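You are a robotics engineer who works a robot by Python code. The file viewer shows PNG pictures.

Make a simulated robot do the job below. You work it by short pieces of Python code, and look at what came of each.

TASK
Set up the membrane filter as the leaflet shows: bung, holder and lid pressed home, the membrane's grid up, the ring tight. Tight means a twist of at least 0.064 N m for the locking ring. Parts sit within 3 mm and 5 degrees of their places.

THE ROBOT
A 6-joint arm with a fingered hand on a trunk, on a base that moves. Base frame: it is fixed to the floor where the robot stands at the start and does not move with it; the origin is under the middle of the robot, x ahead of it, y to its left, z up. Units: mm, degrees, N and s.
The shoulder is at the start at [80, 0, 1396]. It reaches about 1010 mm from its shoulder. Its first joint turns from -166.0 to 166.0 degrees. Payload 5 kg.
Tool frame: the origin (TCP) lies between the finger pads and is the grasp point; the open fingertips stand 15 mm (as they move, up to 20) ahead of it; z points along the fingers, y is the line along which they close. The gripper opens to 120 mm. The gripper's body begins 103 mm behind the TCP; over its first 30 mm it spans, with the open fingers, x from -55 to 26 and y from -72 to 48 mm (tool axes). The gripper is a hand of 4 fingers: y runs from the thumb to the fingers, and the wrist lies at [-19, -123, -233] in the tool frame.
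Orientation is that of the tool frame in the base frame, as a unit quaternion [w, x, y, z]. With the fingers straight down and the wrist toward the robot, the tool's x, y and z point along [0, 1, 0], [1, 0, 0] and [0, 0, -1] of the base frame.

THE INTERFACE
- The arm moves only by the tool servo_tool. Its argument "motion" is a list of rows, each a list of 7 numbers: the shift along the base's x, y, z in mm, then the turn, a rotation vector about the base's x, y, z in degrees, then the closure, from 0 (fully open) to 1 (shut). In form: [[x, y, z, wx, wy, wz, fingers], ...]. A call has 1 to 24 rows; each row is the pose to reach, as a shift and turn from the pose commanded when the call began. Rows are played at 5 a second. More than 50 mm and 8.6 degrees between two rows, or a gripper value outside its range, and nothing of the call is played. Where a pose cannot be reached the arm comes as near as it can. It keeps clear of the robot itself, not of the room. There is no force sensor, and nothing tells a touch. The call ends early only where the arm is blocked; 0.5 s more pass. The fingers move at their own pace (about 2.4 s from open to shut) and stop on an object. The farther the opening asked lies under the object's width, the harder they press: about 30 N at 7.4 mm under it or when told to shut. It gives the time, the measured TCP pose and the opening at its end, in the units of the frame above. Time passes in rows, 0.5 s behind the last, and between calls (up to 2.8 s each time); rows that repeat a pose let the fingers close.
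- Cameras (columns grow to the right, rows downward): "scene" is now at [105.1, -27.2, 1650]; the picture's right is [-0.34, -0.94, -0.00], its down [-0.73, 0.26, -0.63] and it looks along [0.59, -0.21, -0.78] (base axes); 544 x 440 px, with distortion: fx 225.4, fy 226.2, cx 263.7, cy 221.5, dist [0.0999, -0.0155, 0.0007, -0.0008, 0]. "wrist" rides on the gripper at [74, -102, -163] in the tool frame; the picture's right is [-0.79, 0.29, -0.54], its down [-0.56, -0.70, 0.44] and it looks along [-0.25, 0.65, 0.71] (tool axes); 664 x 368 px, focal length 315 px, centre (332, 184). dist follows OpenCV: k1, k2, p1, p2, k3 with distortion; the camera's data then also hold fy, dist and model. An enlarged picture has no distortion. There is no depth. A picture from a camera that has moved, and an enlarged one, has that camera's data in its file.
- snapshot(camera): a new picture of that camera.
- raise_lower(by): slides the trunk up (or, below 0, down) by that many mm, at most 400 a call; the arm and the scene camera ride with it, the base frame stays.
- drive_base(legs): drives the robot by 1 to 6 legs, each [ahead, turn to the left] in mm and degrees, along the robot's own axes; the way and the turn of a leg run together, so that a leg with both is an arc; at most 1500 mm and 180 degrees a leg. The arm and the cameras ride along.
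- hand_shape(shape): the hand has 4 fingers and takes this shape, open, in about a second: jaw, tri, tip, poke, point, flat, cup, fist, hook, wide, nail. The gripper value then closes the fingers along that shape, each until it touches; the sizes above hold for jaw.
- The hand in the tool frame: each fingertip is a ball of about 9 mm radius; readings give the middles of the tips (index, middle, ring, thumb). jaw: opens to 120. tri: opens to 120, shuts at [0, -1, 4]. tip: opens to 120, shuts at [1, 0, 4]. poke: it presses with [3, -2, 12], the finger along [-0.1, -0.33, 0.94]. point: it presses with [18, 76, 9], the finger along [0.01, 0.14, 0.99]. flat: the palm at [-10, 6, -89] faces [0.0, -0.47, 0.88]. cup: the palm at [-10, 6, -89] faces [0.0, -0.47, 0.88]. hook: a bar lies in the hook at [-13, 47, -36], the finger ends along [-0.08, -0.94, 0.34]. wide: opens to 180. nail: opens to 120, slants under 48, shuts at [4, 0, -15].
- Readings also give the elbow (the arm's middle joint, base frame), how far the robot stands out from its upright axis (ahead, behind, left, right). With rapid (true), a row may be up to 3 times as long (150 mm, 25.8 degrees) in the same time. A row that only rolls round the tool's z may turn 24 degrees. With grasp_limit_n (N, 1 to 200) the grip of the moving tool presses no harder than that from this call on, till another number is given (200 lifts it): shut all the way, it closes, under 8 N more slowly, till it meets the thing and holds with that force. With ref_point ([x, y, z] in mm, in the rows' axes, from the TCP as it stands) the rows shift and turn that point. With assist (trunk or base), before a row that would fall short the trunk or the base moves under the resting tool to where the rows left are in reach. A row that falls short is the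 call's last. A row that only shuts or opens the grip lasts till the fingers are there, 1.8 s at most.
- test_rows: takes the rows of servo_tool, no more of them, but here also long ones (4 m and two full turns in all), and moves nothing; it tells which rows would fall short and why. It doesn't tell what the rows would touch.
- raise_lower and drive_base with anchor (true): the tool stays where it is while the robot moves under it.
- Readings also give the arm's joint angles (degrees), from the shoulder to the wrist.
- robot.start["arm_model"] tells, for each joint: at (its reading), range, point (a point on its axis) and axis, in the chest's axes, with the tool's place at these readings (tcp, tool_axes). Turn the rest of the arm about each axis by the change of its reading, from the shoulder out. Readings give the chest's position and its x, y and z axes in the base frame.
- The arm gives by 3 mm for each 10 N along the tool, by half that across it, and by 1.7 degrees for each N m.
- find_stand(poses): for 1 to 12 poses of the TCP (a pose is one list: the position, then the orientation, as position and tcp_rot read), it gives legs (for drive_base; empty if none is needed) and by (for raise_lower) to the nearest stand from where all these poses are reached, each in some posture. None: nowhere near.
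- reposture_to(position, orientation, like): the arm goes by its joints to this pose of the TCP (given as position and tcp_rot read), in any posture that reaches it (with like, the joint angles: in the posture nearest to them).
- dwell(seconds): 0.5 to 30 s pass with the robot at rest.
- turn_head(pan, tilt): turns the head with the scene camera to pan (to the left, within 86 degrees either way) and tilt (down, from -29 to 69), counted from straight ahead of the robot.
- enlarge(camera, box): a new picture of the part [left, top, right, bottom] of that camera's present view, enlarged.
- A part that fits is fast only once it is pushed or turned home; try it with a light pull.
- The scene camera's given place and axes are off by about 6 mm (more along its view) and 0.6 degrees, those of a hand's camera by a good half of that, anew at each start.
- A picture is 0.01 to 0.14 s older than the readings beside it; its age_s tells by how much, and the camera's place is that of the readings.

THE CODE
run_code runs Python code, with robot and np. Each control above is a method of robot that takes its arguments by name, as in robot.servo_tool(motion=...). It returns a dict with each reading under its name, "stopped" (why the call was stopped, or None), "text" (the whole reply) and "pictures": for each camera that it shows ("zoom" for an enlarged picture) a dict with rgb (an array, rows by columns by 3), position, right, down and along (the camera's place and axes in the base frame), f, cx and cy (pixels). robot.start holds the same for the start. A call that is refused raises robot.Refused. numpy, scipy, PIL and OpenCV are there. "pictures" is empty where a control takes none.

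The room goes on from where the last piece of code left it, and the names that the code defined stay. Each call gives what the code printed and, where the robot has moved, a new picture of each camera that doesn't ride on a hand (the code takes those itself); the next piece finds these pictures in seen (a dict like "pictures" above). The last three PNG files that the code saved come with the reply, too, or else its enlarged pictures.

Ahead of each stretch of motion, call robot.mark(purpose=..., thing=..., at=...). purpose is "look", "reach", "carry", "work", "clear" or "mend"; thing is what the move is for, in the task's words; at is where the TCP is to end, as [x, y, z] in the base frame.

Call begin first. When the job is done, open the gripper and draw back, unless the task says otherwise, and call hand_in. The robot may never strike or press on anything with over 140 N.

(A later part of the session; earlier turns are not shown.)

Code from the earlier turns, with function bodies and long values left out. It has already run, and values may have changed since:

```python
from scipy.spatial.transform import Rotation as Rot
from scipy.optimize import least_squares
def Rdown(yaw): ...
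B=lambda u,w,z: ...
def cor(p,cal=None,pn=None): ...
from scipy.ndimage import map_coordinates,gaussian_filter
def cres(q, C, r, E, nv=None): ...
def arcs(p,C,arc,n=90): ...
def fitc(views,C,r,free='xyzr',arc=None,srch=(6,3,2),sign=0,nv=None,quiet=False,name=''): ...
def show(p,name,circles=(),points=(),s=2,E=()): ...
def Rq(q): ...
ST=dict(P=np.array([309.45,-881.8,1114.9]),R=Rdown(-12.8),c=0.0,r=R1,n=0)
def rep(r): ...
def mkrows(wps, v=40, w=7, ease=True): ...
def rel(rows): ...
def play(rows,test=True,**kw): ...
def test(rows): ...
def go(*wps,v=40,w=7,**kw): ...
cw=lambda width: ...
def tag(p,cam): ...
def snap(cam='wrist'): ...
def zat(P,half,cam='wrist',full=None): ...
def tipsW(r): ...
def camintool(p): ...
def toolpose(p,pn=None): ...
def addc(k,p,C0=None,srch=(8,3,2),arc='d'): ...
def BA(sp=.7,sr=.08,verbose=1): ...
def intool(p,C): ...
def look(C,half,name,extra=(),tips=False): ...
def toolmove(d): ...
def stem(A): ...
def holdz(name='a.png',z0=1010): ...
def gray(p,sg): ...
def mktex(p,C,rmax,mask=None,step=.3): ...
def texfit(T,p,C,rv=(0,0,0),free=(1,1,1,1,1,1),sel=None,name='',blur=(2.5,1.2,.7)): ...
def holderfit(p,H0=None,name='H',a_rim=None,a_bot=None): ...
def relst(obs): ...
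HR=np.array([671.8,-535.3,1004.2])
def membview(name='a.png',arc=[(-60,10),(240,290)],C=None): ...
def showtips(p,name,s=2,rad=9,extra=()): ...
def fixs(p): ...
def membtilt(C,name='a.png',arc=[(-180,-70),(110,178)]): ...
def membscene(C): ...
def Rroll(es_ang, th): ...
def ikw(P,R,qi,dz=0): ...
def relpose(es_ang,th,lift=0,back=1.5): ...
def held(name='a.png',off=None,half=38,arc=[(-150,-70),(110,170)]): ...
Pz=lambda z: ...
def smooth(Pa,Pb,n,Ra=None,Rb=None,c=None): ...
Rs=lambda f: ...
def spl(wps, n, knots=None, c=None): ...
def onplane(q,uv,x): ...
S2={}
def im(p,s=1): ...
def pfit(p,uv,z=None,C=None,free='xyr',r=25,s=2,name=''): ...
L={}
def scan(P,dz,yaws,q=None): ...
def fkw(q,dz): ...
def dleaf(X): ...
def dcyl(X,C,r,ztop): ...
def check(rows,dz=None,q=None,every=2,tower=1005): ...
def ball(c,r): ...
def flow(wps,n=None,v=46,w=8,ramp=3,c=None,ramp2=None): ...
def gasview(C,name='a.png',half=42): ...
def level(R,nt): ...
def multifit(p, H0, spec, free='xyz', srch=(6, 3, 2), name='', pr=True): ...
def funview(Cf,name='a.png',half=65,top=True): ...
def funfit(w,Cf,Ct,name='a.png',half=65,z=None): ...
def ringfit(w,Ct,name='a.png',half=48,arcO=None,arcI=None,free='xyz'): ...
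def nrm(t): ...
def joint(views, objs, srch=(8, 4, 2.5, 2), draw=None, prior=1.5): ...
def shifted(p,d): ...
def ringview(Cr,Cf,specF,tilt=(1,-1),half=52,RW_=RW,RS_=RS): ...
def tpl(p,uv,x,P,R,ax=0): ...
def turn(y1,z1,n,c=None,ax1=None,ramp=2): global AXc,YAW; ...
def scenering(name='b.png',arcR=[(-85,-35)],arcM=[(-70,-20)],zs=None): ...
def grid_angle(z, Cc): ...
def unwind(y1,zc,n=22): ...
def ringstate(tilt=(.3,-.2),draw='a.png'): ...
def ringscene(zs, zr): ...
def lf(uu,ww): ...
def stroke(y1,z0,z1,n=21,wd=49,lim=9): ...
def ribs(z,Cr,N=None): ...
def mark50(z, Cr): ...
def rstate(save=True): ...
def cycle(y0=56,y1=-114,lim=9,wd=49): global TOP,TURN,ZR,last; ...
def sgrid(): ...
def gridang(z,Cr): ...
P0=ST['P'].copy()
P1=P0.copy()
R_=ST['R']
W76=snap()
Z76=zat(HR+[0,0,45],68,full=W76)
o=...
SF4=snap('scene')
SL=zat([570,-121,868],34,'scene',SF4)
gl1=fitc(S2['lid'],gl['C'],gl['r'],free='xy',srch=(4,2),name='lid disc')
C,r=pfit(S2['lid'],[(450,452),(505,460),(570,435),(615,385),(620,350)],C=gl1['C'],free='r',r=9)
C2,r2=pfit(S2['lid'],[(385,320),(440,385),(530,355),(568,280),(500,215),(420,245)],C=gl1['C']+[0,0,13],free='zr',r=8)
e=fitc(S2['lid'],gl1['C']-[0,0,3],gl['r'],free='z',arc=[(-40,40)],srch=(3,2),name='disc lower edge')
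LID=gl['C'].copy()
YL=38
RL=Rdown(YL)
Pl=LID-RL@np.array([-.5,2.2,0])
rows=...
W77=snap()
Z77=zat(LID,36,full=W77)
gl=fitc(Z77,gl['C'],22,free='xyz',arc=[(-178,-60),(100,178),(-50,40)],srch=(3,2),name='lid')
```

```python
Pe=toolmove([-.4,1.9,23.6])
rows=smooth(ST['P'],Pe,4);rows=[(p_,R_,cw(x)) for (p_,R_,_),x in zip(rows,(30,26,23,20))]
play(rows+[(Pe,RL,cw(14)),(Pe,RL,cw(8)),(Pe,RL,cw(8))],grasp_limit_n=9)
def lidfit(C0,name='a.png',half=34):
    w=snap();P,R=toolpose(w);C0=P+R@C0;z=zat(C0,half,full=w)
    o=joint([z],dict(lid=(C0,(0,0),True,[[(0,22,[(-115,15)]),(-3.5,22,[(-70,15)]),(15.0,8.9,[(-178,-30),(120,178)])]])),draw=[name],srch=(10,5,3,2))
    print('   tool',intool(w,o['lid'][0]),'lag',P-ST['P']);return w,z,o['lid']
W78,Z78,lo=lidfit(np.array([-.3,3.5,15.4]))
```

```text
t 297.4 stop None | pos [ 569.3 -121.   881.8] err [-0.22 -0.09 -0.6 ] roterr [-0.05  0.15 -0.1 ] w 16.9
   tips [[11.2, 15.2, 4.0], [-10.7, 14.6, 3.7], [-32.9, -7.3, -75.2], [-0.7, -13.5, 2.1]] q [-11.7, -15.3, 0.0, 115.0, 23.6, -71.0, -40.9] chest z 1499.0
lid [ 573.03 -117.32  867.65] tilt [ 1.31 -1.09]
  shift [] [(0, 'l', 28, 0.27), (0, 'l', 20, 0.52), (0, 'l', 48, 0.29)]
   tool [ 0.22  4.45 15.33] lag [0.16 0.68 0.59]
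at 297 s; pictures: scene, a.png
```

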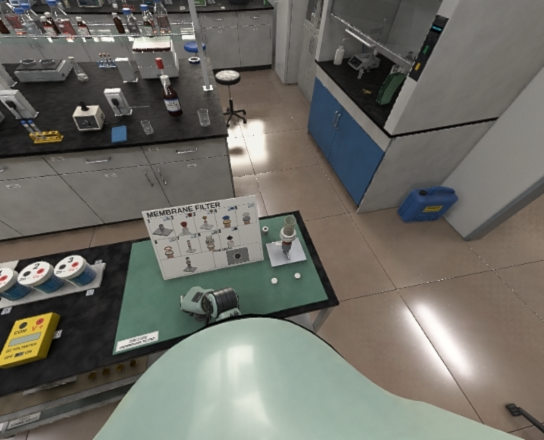

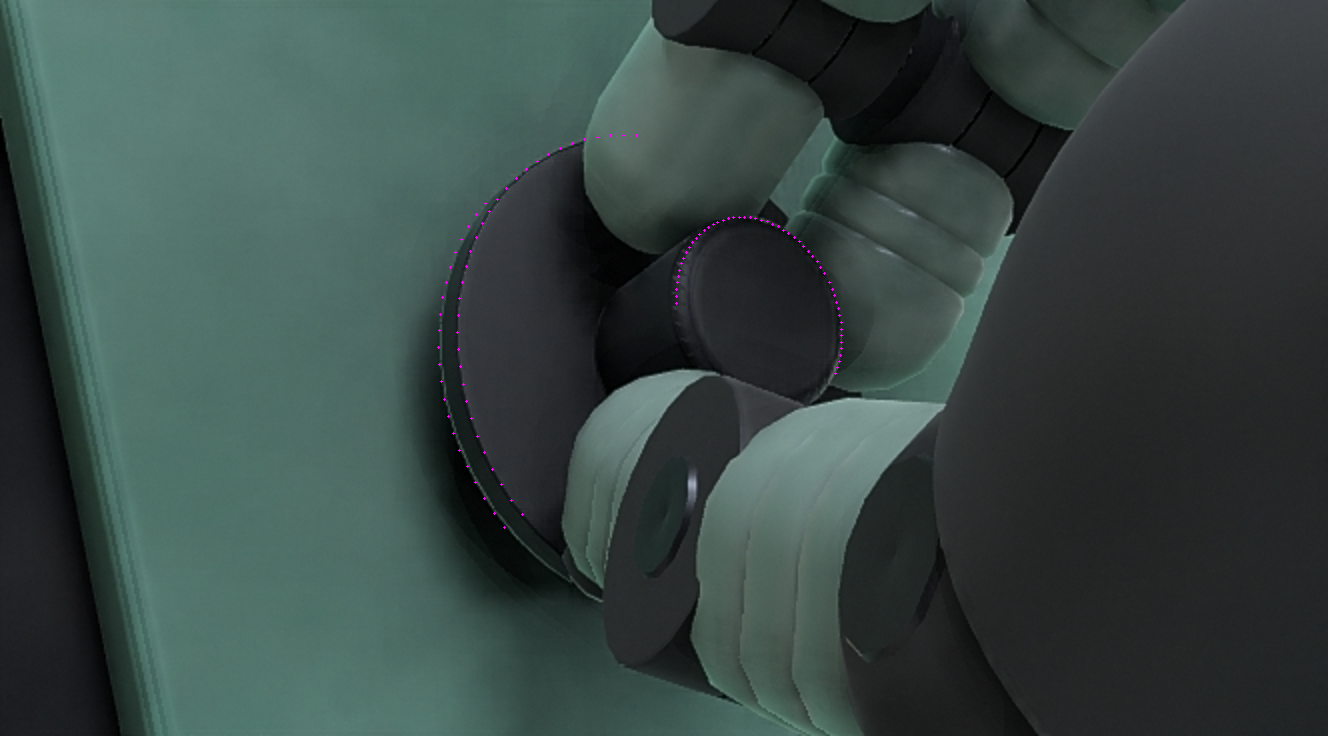

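```python
LO=intool(W78,lo[0]);RT=Rdown(20);Pe=np.array([672.8,-535.9,1095.2+9+10.5])-RT@LO;print(Pe)
robot.mark(purpose='carry',thing='lid',at=[float(Pe[0]),float(Pe[1]),1113.])
rows=flow([(ST['P']+[2,-2,25],RL),(B(625,-50,985),33),(B(690,-190,1090),22),(B(738,-310,1133),17),(Pe,RT)],n=21,ramp=4,ramp2=6);check(rows,every=3,tower=1095);test(rows)
print(min(dcyl(np.array([p_+R_@np.array([0,4,26])]),HR,45,1095)[0] for p_,R_,_ in rows))
play(rows)
W79,Z79,lo=lidfit(LO,half=45)
Zs79=zat(np.array([672,-537,1105.]),42,'scene');show(Zs79,'b.png')
```

```text
[ 668.7  -537.63 1130.03]
0 [ 570. -121.  887.] [-12 -15   0 115  24 -72 -41] e0 step 4 0.0 leaf 129 fun 283 tower 306 low 20
3 [ 582. -140.  943.] [ -8 -12   0 123  24 -82 -39] e0 step 29 1.2 leaf 138 fun 285 tower 288 low 77
6 [ 610. -207. 1011.] [  2  -5   0 128  26 -95 -37] e0 step 33 2.0 leaf 132 fun 321 tower 237 low 145
9 [ 627. -288. 1068.] [  13    5    0  129   29 -105  -36] e0 step 33 2.0 leaf 129 fun 392 tower 180 low 202
12 [ 644. -376. 1112.] [  23   15    0  124   32 -112  -36] e0 step 33 1.6 leaf 118 fun 472 tower 110 low 245
15 [ 659. -469. 1133.] [  31   24    0  113   35 -112  -40] e0 step 31 0.1 leaf 103 fun 553 tower 51 low 267
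18 [ 667. -527. 1131.] [  35   30    0  102   36 -111  -47] e0 step 14 0.8 leaf 111 fun 600 tower 27 low 265
20 [ 669. -538. 1130.] [  36   31    0  100   37 -111  -49] e0 step 3 0.2 leaf 113 fun 609 tower 26 low 264
21 every row is in reach
fingertips at the last pose, as now bent (base frame): [[679.0, -522.0, 1125.0], [685.0, -543.0, 1125.0], [673.0, -571.0, 1204.0], [655.0, -542.0, 1127.0]]
9.030204208751911
t 302.1 stop None | pos [ 668.5 -537.  1129.9] err [-0.2   0.63 -0.13] roterr [-0.16 -0.03 -0.05] w 13.2
   tips [[11.3, 14.9, 5.6], [-12.3, 13.6, 4.2], [-34.3, -5.1, -77.0], [-0.1, -14.2, 2.5]] q [35.6, 30.6, 0.0, 100.6, 36.7, -111.0, -48.6] chest z 1499.0
lid [ 672.9  -535.76 1112.09] tilt [-0.02  1.77]
  shift [] [(0, 'l', 19, 0.3), (0, 'l', 21, 0.14), (0, 'l', 52, 0.17)]
   tool [-1.    5.31 17.43] lag [-1.11  1.02 -0.5 ]
at 302 s; pictures: scene, a.png, b.png
```

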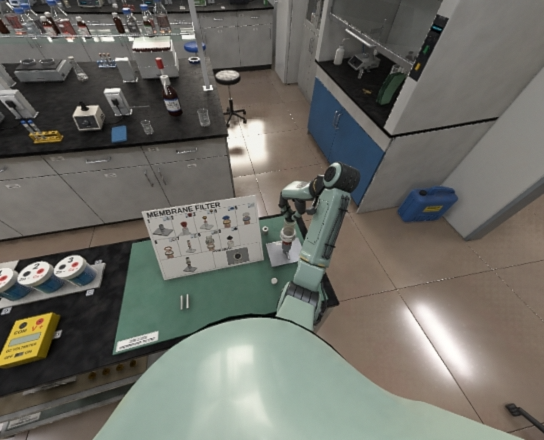

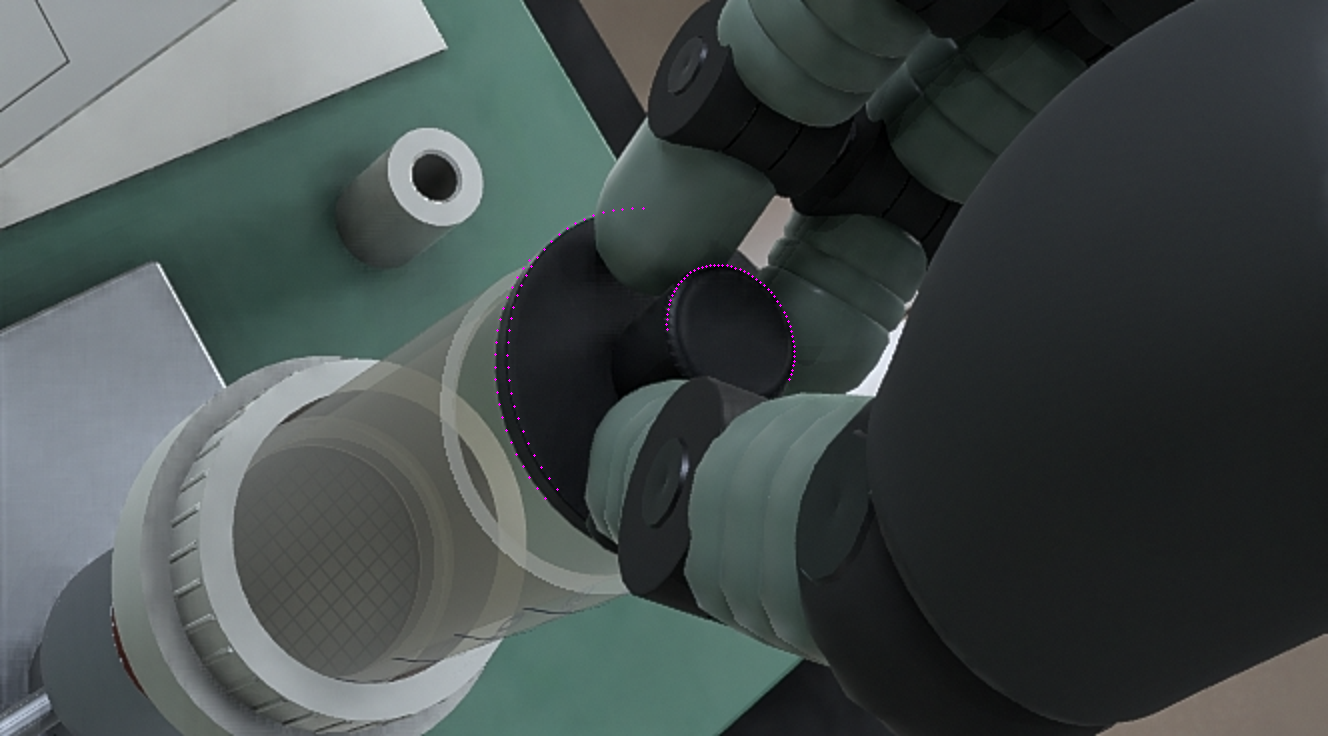

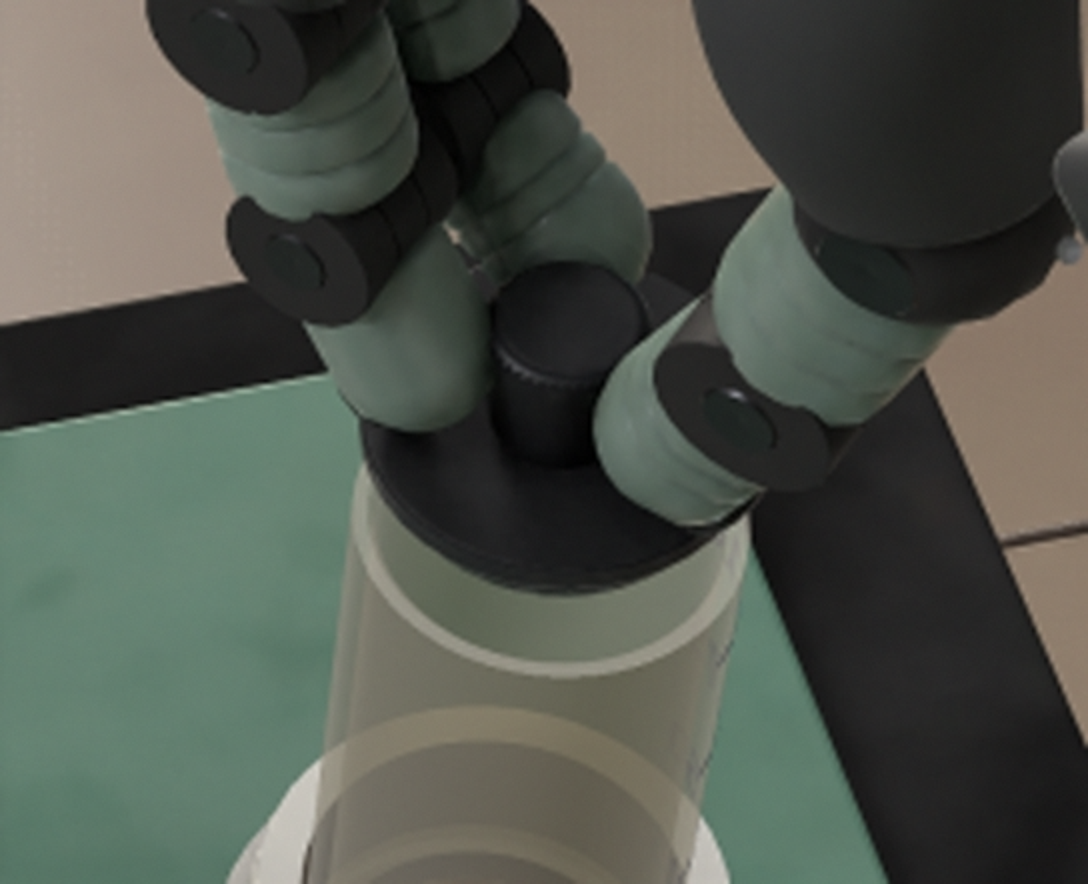

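```python
def bright(p):
    p=dict(p);p.pop('g',None);p['rgb']=(255*(p['rgb']/255.)**.5).astype('uint8');return p
zb=bright(Z77);gl=fitc(zb,gl['C'],22,free='xyz',arc=[(-178,-60),(100,178),(-50,40)],srch=(2,2),name='lid on mat')
k1=fitc(zb,gl['C']+[0,0,15],8.9,free='zr',arc=[(-178,-85),(95,178)],srch=(3,2),name='knob far');k2=fitc(zb,gl['C'],8.1,free='r',arc=[(-80,60)],srch=(3,2),name='knob base');k3=fitc(zb,gl['C']-[0,0,3.5],22,free='z',arc=[(-60,30)],srch=(2,2),name='disc low')
KZ=k1['C'][2]-gl['C'][2];KR=k1['r'];BRk=k2['r'];DL=k3['C'][2]-gl['C'][2];print(KZ,KR,BRk,DL)
LW=[(0,22,[(-100,-75)]),(DL,22,[(-65,20)]),(KZ,KR,[(-178,-85),(120,178)]),(0,BRk,[(-60,20)])]
LS=[(DL,22,[(-70,50)]),(0,22,[(-100,-80)]),(0,BRk,[(-70,20)]),(KZ,KR,[(110,178)])]
def lidview(w,Cl,Cf,tilt,FW=[(0,22,[(-75,75)])],FS=[(0,22,[(-85,85)])]):
    z=bright(zat((Cl+Cf)/2,36,full=w));zs=bright(zat((Cl+Cf)/2+[0,-2,-2],36,'scene'))
    gs=fitc(zs,Cf+[0,-2,-2],22,free='xy',arc=[(-80,80)],srch=(8,4,2),quiet=True,sign=-1);zs=shifted(zs,Cf-gs['C'])
    return joint([z,zs],dict(lid=(Cl,tilt,True,[LW,LS]),fun=(Cf,(0,0),False,[FW,FS])),draw=['a.png','b.png'],srch=(5,3,2,2))
gf=fitc(Z79,np.array([671.7,-535.5,1094.7]),22,free='xy',arc=[(-75,75)],srch=(5,3,2),name='funnel')
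o=lidview(W79,lo[0],gf['C'],(0,1.5))
print('plug bottom - funnel top',o['lid'][0]-10.5*o['lid'][1]-o['fun'][0],intool(W79,o['lid'][0]))
```

```text
lid on mat C [ 570.33 -118.78  865.95] dia 44.00 tilt  n 68 mad 0.19
knob far C [ 570.33 -118.78  880.73] dia 17.85 tilt  n 43 mad 0.24
knob base C [ 570.33 -118.78  865.95] dia 15.91 tilt  n 35 mad 0.16
disc low C [ 570.33 -118.78  862.35] dia 44.00 tilt  n 19 mad 0.27
14.775513087114518 8.925614121351241 7.955702924739433 -3.608424604734523
funnel C [ 671.53 -535.97 1094.7 ] dia 44.00 tilt  n 37 mad 0.14
lid [ 672.97 -535.84 1112.13] tilt [0.19 2.06]
fun [ 671.5  -536.03 1094.75] tilt [-0. -0.]
  shift [-2.03  1.57  3.3 ] [(0, 'l', 6, 0.19), (0, 'l', 21, 0.1), (0, 'l', 37, 0.34), (0, 'l', 9, 1.3), (0, 'f', 37, 0.1), (1, 'l', 12, 0.57), (1, 'l', 2, 0.4), (1, 'l', 10, 0.87), (1, 'l', 16, 0.14), (1, 'f', 43, 0.17)]
plug bottom - funnel top [ 1.43 -0.18  6.88] [-1.1   5.35 17.39]
at 302 s; pictures: a.png, b.png
```

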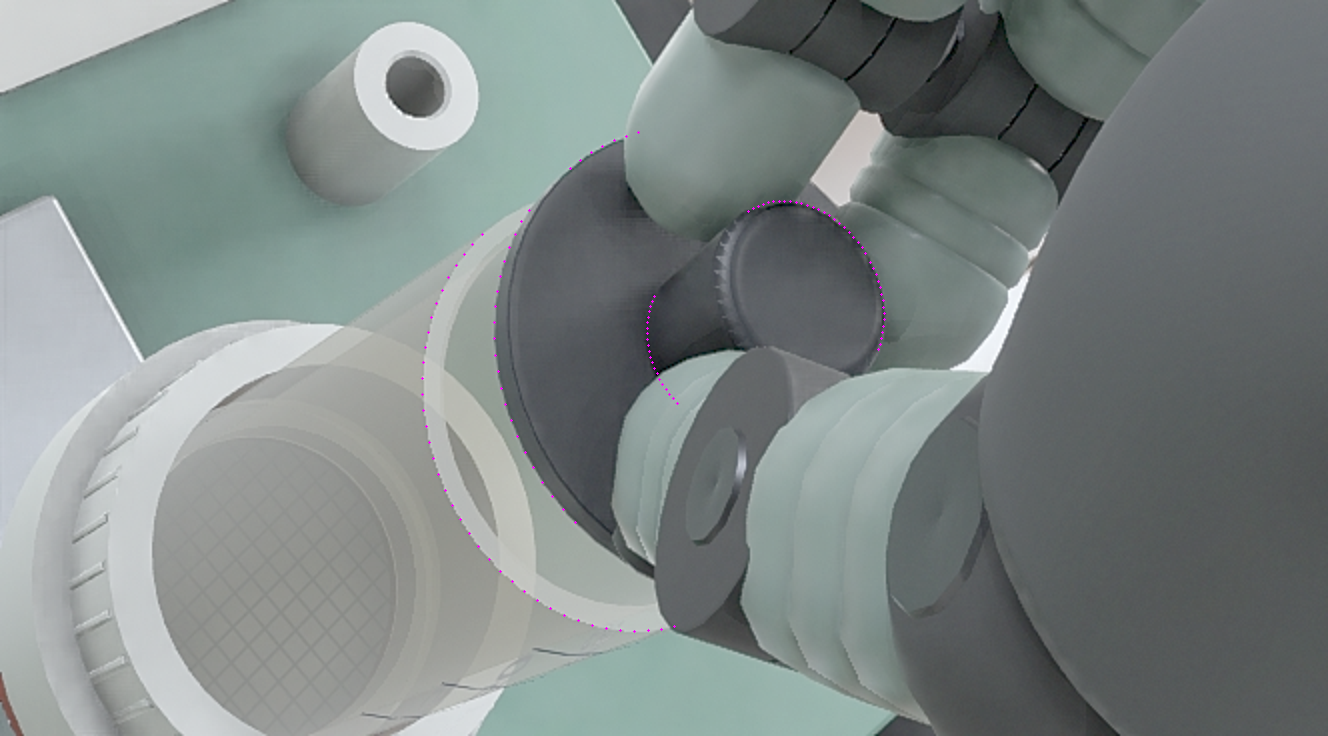

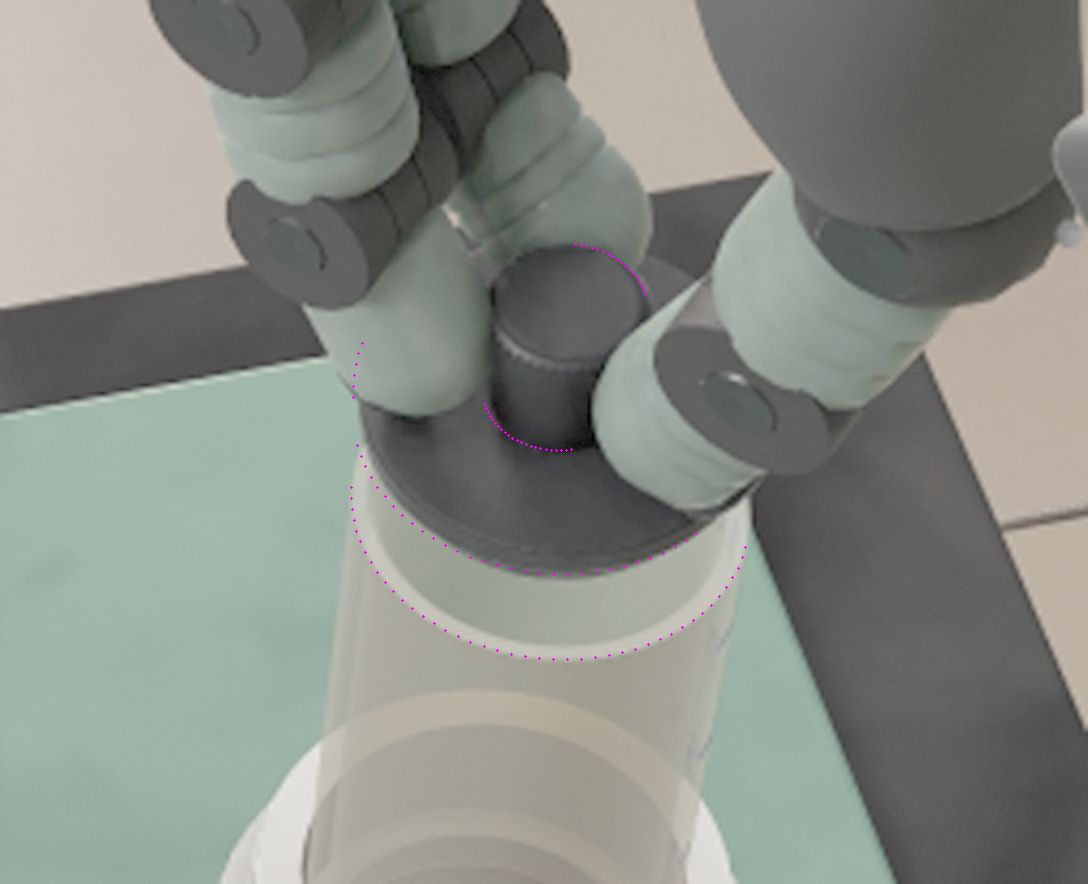

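```python
def snapedge(p,pts,sr=4):
    # pts in the 2x picture: polyline; returns sub-pixel edge points along it
    g=gaussian_filter(p['rgb'].astype(float),(.7,.7,0));pts=(np.array(pts,float)+.5)/2-.5
    from scipy.interpolate import interp1d
    d=np.r_[0,np.cumsum(np.linalg.norm(np.diff(pts,axis=0),axis=1))];f=interp1d(d,pts,kind=min(2,len(pts)-1),axis=0,fill_value='extrapolate');out=[]
    for s_ in np.arange(0,d[-1]+.01,3.):
        a=f(s_);t=f(s_+.5)-f(s_-.5);t/=np.linalg.norm(t);n=np.array([t[1],-t[0]]);ss=np.arange(-sr,sr+.01,.2);xy=a+ss[:,None]*n
        pr=np.stack([map_coordinates(g[...,c],[xy[:,1],xy[:,0]],order=1) for c in range(3)],1);gr=np.linalg.norm(gaussian_filter(np.gradient(pr,axis=0),(3,0)),axis=1);j=np.argmax(gr)
        if 0<j<len(ss)-1: out.append((0,*(a+ss[j]*n)))
    return np.array(out)
Cm_=(lo[0]+gf['C'])/2
zw=zat(Cm_,36,full=W79);zs=zat(Cm_+[0,-2,-2],36,'scene')
obs=[(0,'l',DL,22,[(520,228),(499,290),(496,340),(510,415),(545,485),(585,530)]),(0,'l',0,22,[(570,171),(595,153),(618,141)]),(0,'l',0,22,[(813,186),(823,194),(833,204)]),(0,'l',KZ,KR,[(750,212),(790,202),(830,216)]),(0,'l',KZ,KR,[(850,234),(878,280),(884,325),(876,358)]),
(0,'f',0,22,[(510,217),(460,265),(424,370),(440,475),(520,585),(640,630)]),
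(1,'l',DL,22,[(372,465),(420,525),(490,565),(560,577),(640,562),(705,530)]),(1,'l',0,22,[(655,256),(675,266),(695,280)]),(1,'l',KZ,KR,[(515,262),(560,244),(605,250),(638,280)]),(1,'f',0,22,[(354,520),(400,595),(480,645),(560,659),(670,630),(735,565)])]
vs=[zw,zs];Es=[snapedge(vs[v],p_,3) for v,k,dz,r,p_ in obs];qs=[cor(v) for v in vs]
def res(x):
    n=nrm(np.radians(x[3:5]));return [cres(qs[v],(x[:3]+dz*n if k=='l' else x[5:8])+v*x[8:11],r,E,n if k=='l' else None) for (v,k,dz,r,_),E in zip(obs,Es)]
s_=least_squares(lambda x:np.r_[np.concatenate(res(x)),(x[8:11]-[0,-2,-2])*.1],np.r_[lo[0],0,1,gf['C'],0,-2,-2],loss='soft_l1',f_scale=.3);x=s_.x
print(x,[(len(a),round(float(np.median(a)),2)) for a in res(x)]);nl=nrm(np.radians(x[3:5]))
print('plug bottom - funnel top',x[:3]-10.5*nl-x[5:8],'tool',intool(W79,x[:3]))
```

```text
[ 672.81 -535.86 1112.42   -0.12    2.71  671.99 -536.14 1093.84    0.53   -2.17   -1.64] [(56, 0.1), (10, -0.39), (5, 0.54), (14, 0.42), (21, 0.0), (91, -0.04), (64, 0.19), (8, -0.08), (22, -0.08), (63, -0.01)]
plug bottom - funnel top [ 0.84 -0.22  8.09] tool [-1.07  5.19 17.1 ]
at 302 s; pictures: 675_zoom.png, 677_zoom.png
```

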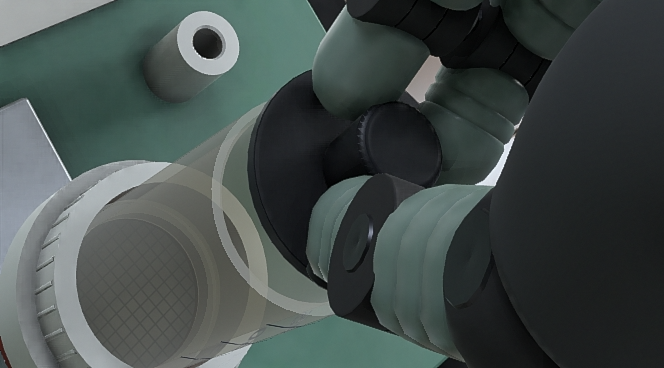

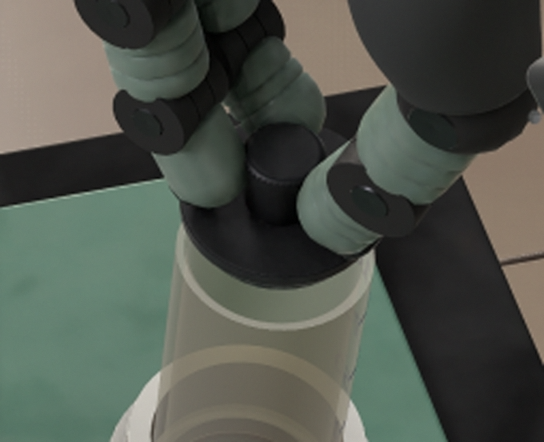

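```python
RT2=Rot.from_rotvec(np.radians([2.1,0,0])).as_matrix()@RT
piv=intool(W79,x[:3]-10.5*nl);P0=ST['P'].copy();Pp=P0+RT@piv
P1=Pp+[-1.0,.2,0]-RT2@piv
print(P1-P0,RT2@RT.T@nl)
play([(P1+[0,0,-3],RT2,ST['c']),(P1+[0,0,-6.5],RT2,ST['c']),(P1+[0,0,-9],RT2,ST['c']),(P1+[0,0,-10.5],RT2,ST['c'])])
W80=snap();print(toolpose(W80)[0]-ST['P'])
zw=zat(np.array([672,-536,1098.]),36,full=W80);zs=zat(np.array([672,-538,1096.]),36,'scene');show(bright(zw),'a.png');show(bright(zs),'b.png')
```

```text
[-1.   -0.81 -0.03] [-0.    0.01  1.  ]
t 303.2 stop None | pos [ 667.1 -538.7 1119.4] err [-0.6  -0.26 -0.1 ] roterr [ 0.1   0.14 -0.05] w 12.4
   tips [[11.3, 14.9, 5.6], [-12.3, 13.6, 4.2], [-34.3, -5.1, -77.0], [-0.1, -14.2, 2.5]] q [36.4, 30.5, 0.0, 98.2, 38.3, -110.3, -48.8] chest z 1499.0
[-0.27  1.29  0.14]
at 303 s; pictures: scene, a.png, b.png
```

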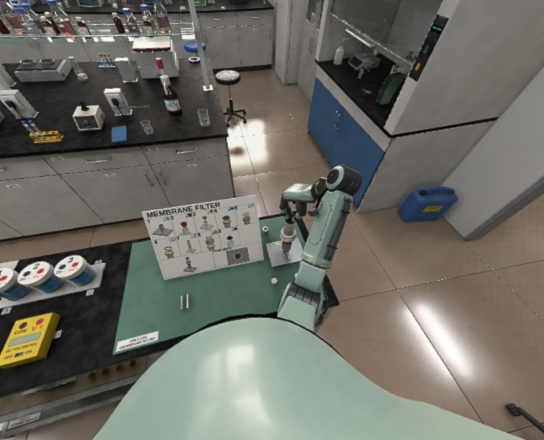

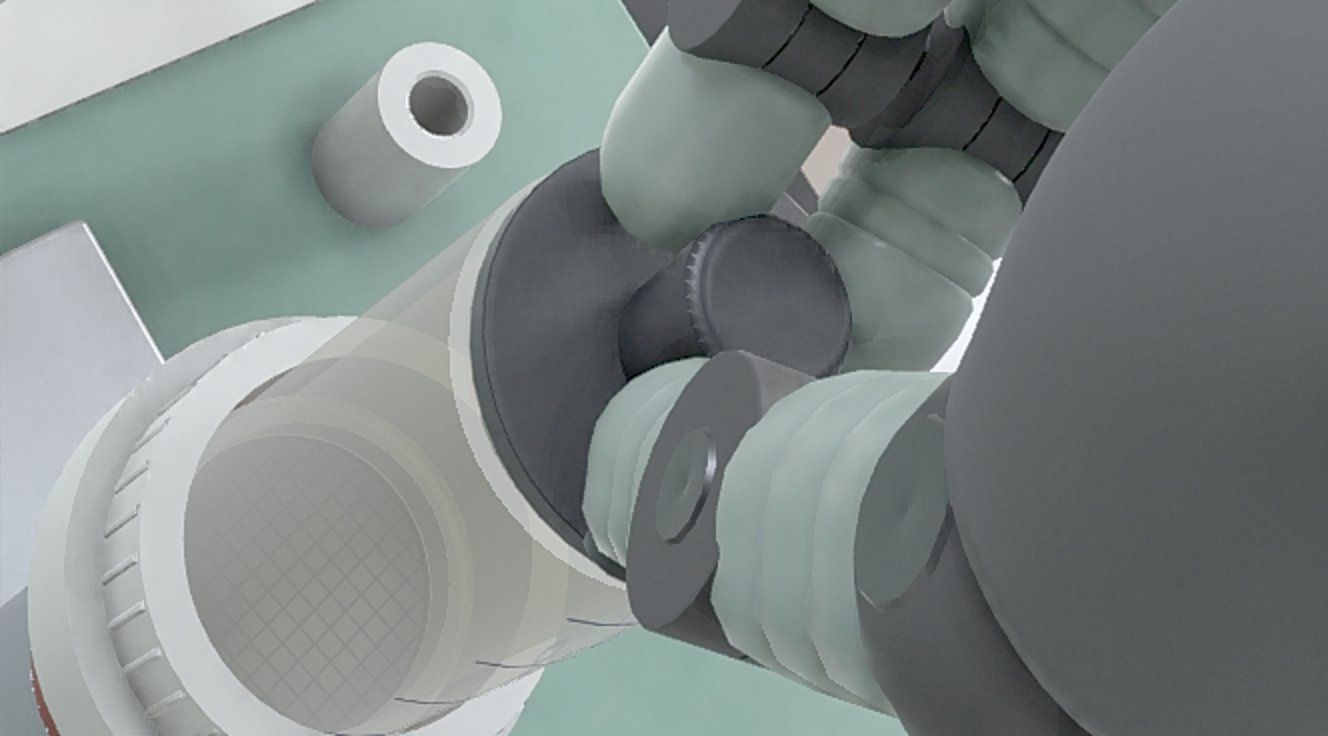

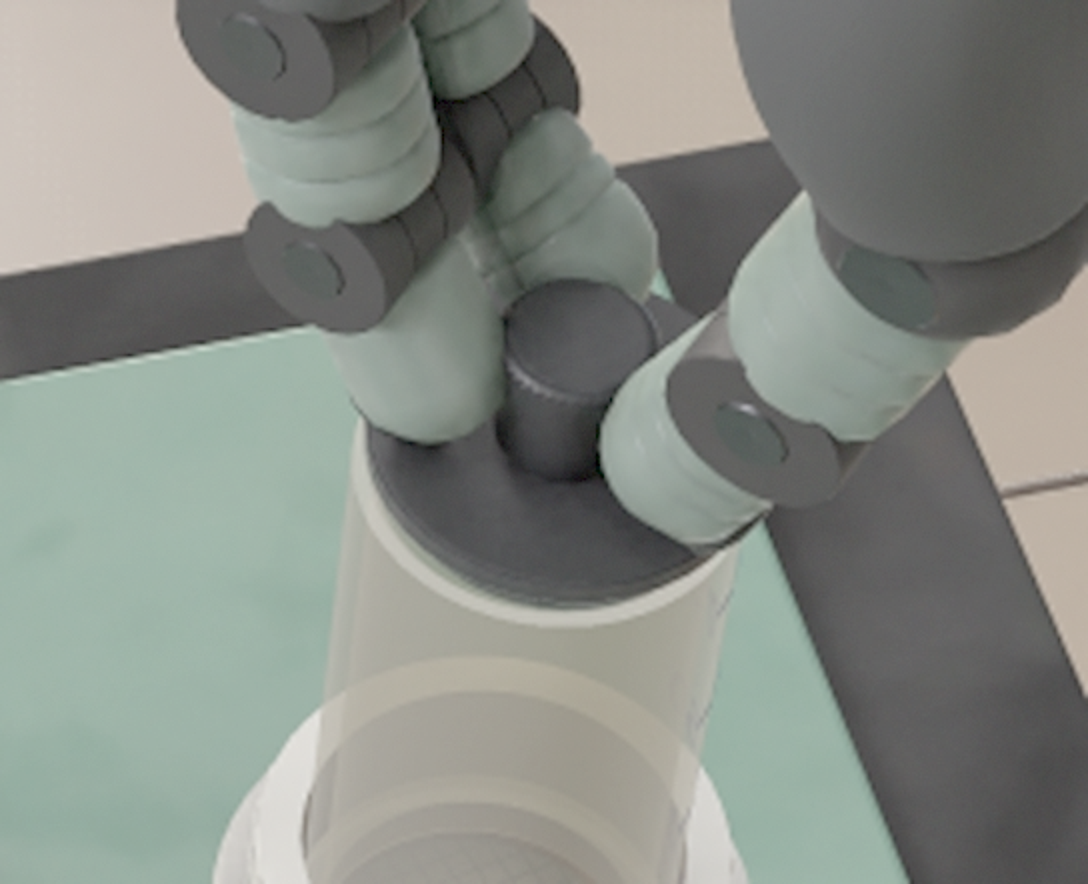

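```python
def lidjoint(zw,zs,obs,x0):
    vs=[zw,zs];Es=[snapedge(vs[v],p_,3) for v,k,dz,r,p_ in obs];qs=[cor(v) for v in vs]
    def res(x):
        n=nrm(np.radians(x[3:5]));return [cres(qs[v],(x[:3]+dz*n if k=='l' else x[5:8])+v*x[8:11],r,E,n if k=='l' else None) for (v,k,dz,r,_),E in zip(obs,Es)]
    x=least_squares(lambda x:np.r_[np.concatenate(res(x)),(x[8:11]-[0,-2,-2])*.1],x0,loss='soft_l1',f_scale=.3).x
    print(x,[(len(a),round(float(np.median(a)),2)) for a in res(x)]);return x
obs=[(0,'l',DL,22,[(505,222),(478,280),(471,340),(484,415),(520,490),(575,548)]),(0,'l',0,22,[(550,174),(575,157),(597,148)]),(0,'l',0,22,[(804,175),(810,183),(816,192)]),(0,'l',KZ,KR,[(722,222),(755,213),(795,225)]),(0,'l',KZ,KR,[(815,242),(842,280),(851,320),(843,362)]),
(0,'f',0,22,[(500,207),(470,250),(450,335),(464,430),(520,520),(600,580)]),
(1,'l',DL,22,[(372,470),(420,548),(490,594),(560,607),(640,592),(715,553)]),(1,'l',0,22,[(655,294),(675,303),(697,316)]),(1,'l',KZ,KR,[(530,293),(570,278),(615,285),(648,315)]),(1,'f',0,22,[(354,485),(400,562),(480,612),(560,627),(650,608),(715,566)])]
x=lidjoint(zw,zs,obs,np.r_[672,-536,1102,0,0,672,-536,1094,0,-2,-2]);nl=nrm(np.radians(x[3:5]))
print('plug bottom - funnel top',x[:3]-10.5*nl-x[5:8],'tool',intool(W80,x[:3]))
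```

```text
[ 672.97 -535.39 1103.37   -6.39   -1.2   672.99 -534.98 1094.81    0.65   -4.29   -4.48] [(61, -0.01), (10, 1.88), (4, -2.04), (13, -0.37), (20, 0.24), (74, -0.01), (61, 0.12), (7, 2.09), (23, -0.42), (72, 0.0)]
plug bottom - funnel top [ 1.16 -0.2  -1.87] tool [-0.84  5.63 16.32]
at 303 s; pictures: none, as the robot has not moved
```

```python
obs2=[o_ for i,o_ in enumerate(obs) if i not in(2,7)]
obs2[1]=(0,'l',0,22,[(548,175),(572,158),(596,148)])
x=lidjoint(zw,zs,obs2,np.r_[672,-536,1102,0,0,672,-536,1094,0,-2,-2]);nl=nrm(np.radians(x[3:5]))
print('plug bottom - funnel top',x[:3]-10.5*nl-x[5:8],'tool',intool(W80,x[:3]))
P,R=toolpose(W80);Cl=P+R@np.array([-1.07,5.19,17.1]);print(Cl,Cl-x[5:8])
show(bright(zw),'a.png',[(Cl,22),(Cl+[0,0,DL],22),(Cl+[0,0,KZ],KR),(x[5:8],22)])
```

```text
[ 672.91 -535.57 1103.39   -6.19    0.5   673.06 -534.99 1094.68   -0.22   -3.72   -3.08] [(61, -0.0), (10, 0.7), (13, 0.28), (20, 0.05), (74, -0.01), (61, 0.01), (23, -0.02), (72, 0.02)]
plug bottom - funnel top [ 0.98 -0.67 -1.72] tool [-0.98  5.51 16.29]
[ 672.64 -535.73 1102.58] [-0.42 -0.74  7.9 ]
at 303 s; pictures: a.png
```

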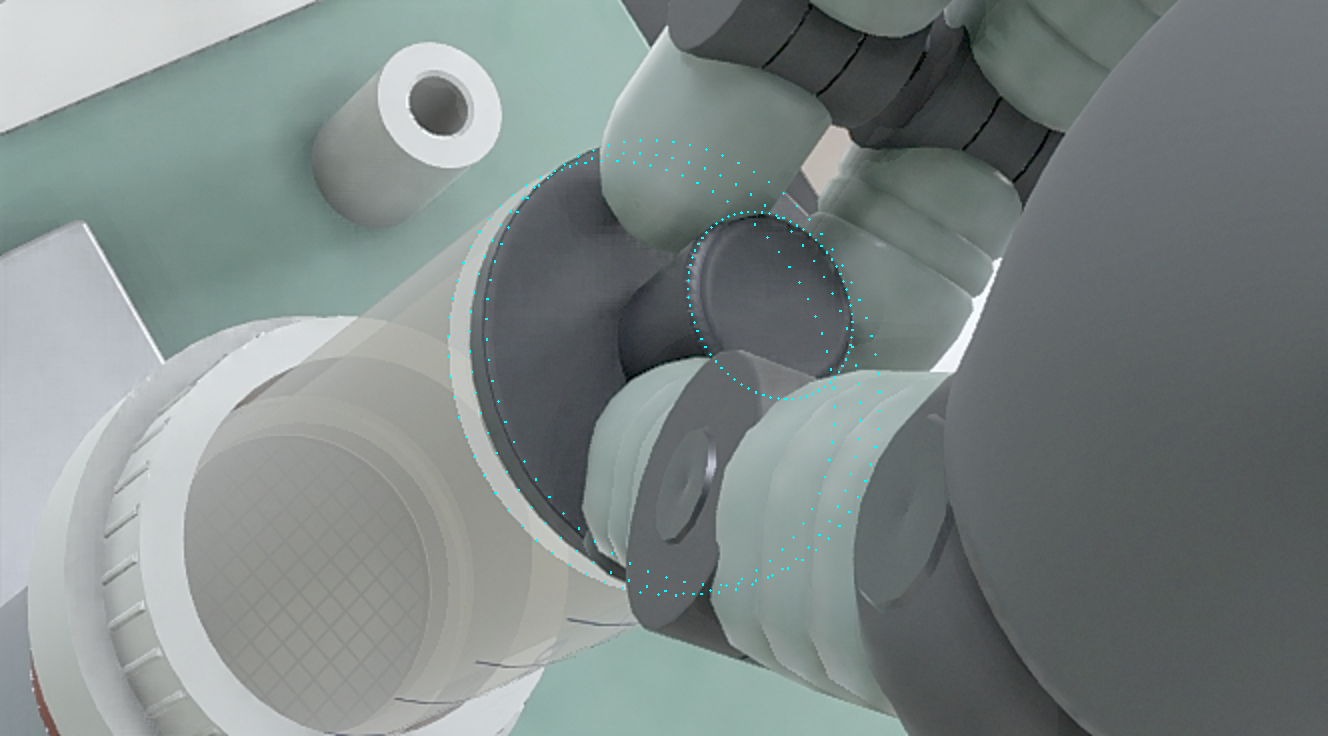

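```python
P0=ST['P'].copy();d=np.array([.3,.5,0])
robot.mark(purpose='work',thing='lid',at=[float(P0[0]),float(P0[1]),1112.])
play([(P0+d+[0,0,-h],RT2,cw(8)) for h in (2,5,8,11,13.5)],grasp_limit_n=12)
W81=snap();print(toolpose(W81)[0],toolpose(W81)[0]-ST['P'])
zw=zat(np.array([672,-536,1098.]),36,full=W81);zs=zat(np.array([672,-538,1096.]),36,'scene');show(bright(zw),'a.png');show(bright(zs),'b.png')
```

```text
t 304.4 stop None | pos [ 666.7 -536.9 1112.6] err [-1.3   1.04  6.6 ] roterr [-0.07 -0.3  -0.06] w 11.4
   tips [[12.3, 12.7, 4.2], [-11.0, 12.6, 4.3], [-34.3, -5.1, -77.0], [-0.2, -13.2, 2.5]] q [36.3, 29.8, 0.0, 97.9, 38.0, -109.1, -49.6] chest z 1499.9
[ 666.43 -536.11 1113.59] [-1.57  1.83  7.58]
at 304 s; pictures: scene, a.png, b.png
```

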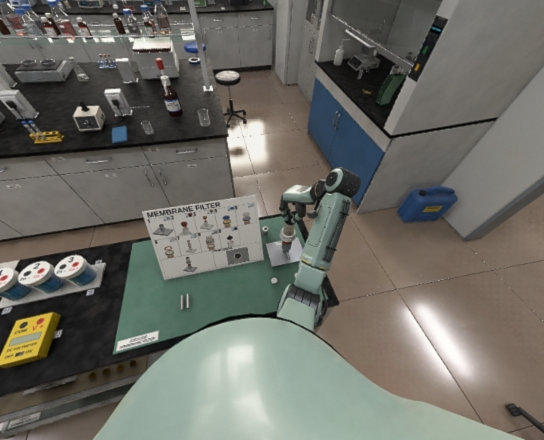

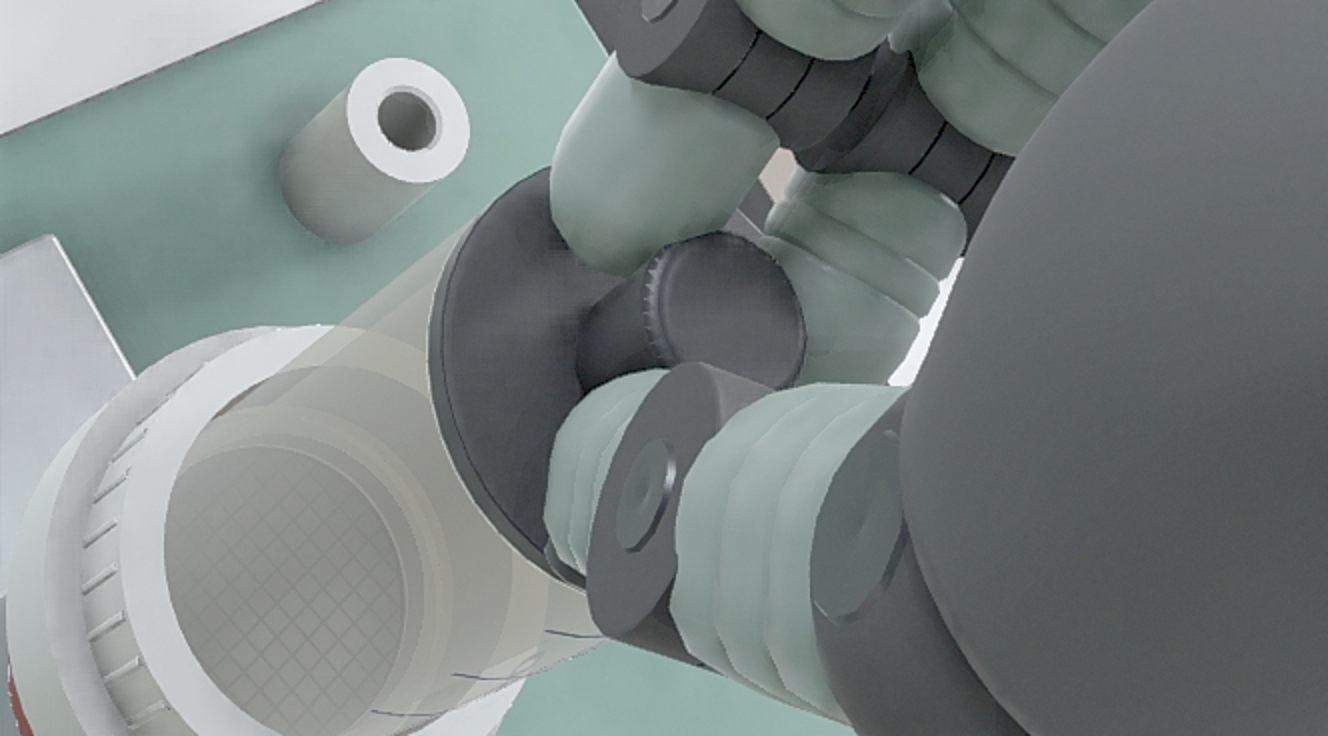

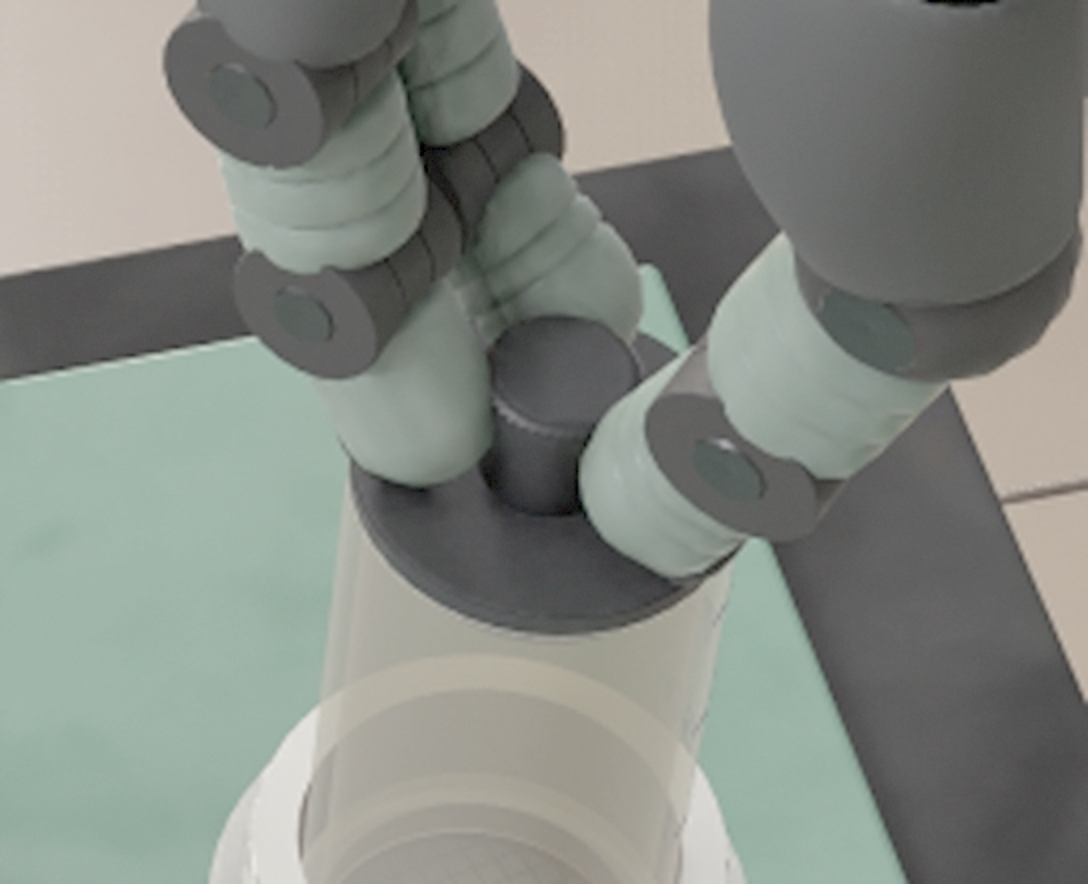

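```python
P0=ST['P'].copy()
play([(P0+[0,0,-2.5],RT2,cw(8)),(P0+[0,0,2],RT2,cw(8)),(P0+[0,0,7],RT2,cw(8))])
P1=ST['P'].copy()
play([(P1,RT2,cw(8)),(P1+[0,0,1.5],RT2,cw(8)),(P1+[0,0,3],RT2,cw(8)),(P1+[0,0,4.5],RT2,cw(8))],grasp_limit_n=2)
W82=snap();print(toolpose(W82)[0],toolpose(W82)[0]-ST['P'])
zw=zat(np.array([672,-536,1098.]),36,full=W82);zs=zat(np.array([672,-538,1096.]),36,'scene');show(bright(zw),'a.png');show(bright(zs),'b.png')
```

```text
t 305.3 stop None | pos [ 667.4 -538.9 1112.8] err [-0.6  -0.96 -0.2 ] roterr [-0.06  0.11 -0.05] w 11.4
   tips [[11.0, 13.7, 4.5], [-11.0, 12.6, 4.3], [-34.3, -5.1, -77.0], [0.4, -12.7, 3.3]] q [36.3, 30.1, 0.0, 97.9, 38.0, -109.6, -49.3] chest z 1497.8
t 306.5 stop None | pos [ 667.3 -538.  1114.8] err [-0.7  -0.06 -2.7 ] roterr [ 0.    0.21 -0.05] w 10.4
   tips [[11.8, 14.9, 5.0], [-11.1, 13.1, 5.6], [-33.5, -6.3, -72.8], [-0.4, -14.9, 2.3]] q [36.3, 30.2, 0.0, 98.2, 38.1, -109.9, -49.0] chest z 1498.8
[ 667.86 -537.4  1116.63] [-0.14  0.54 -0.88]
at 306 s; pictures: scene, a.png, b.png
```

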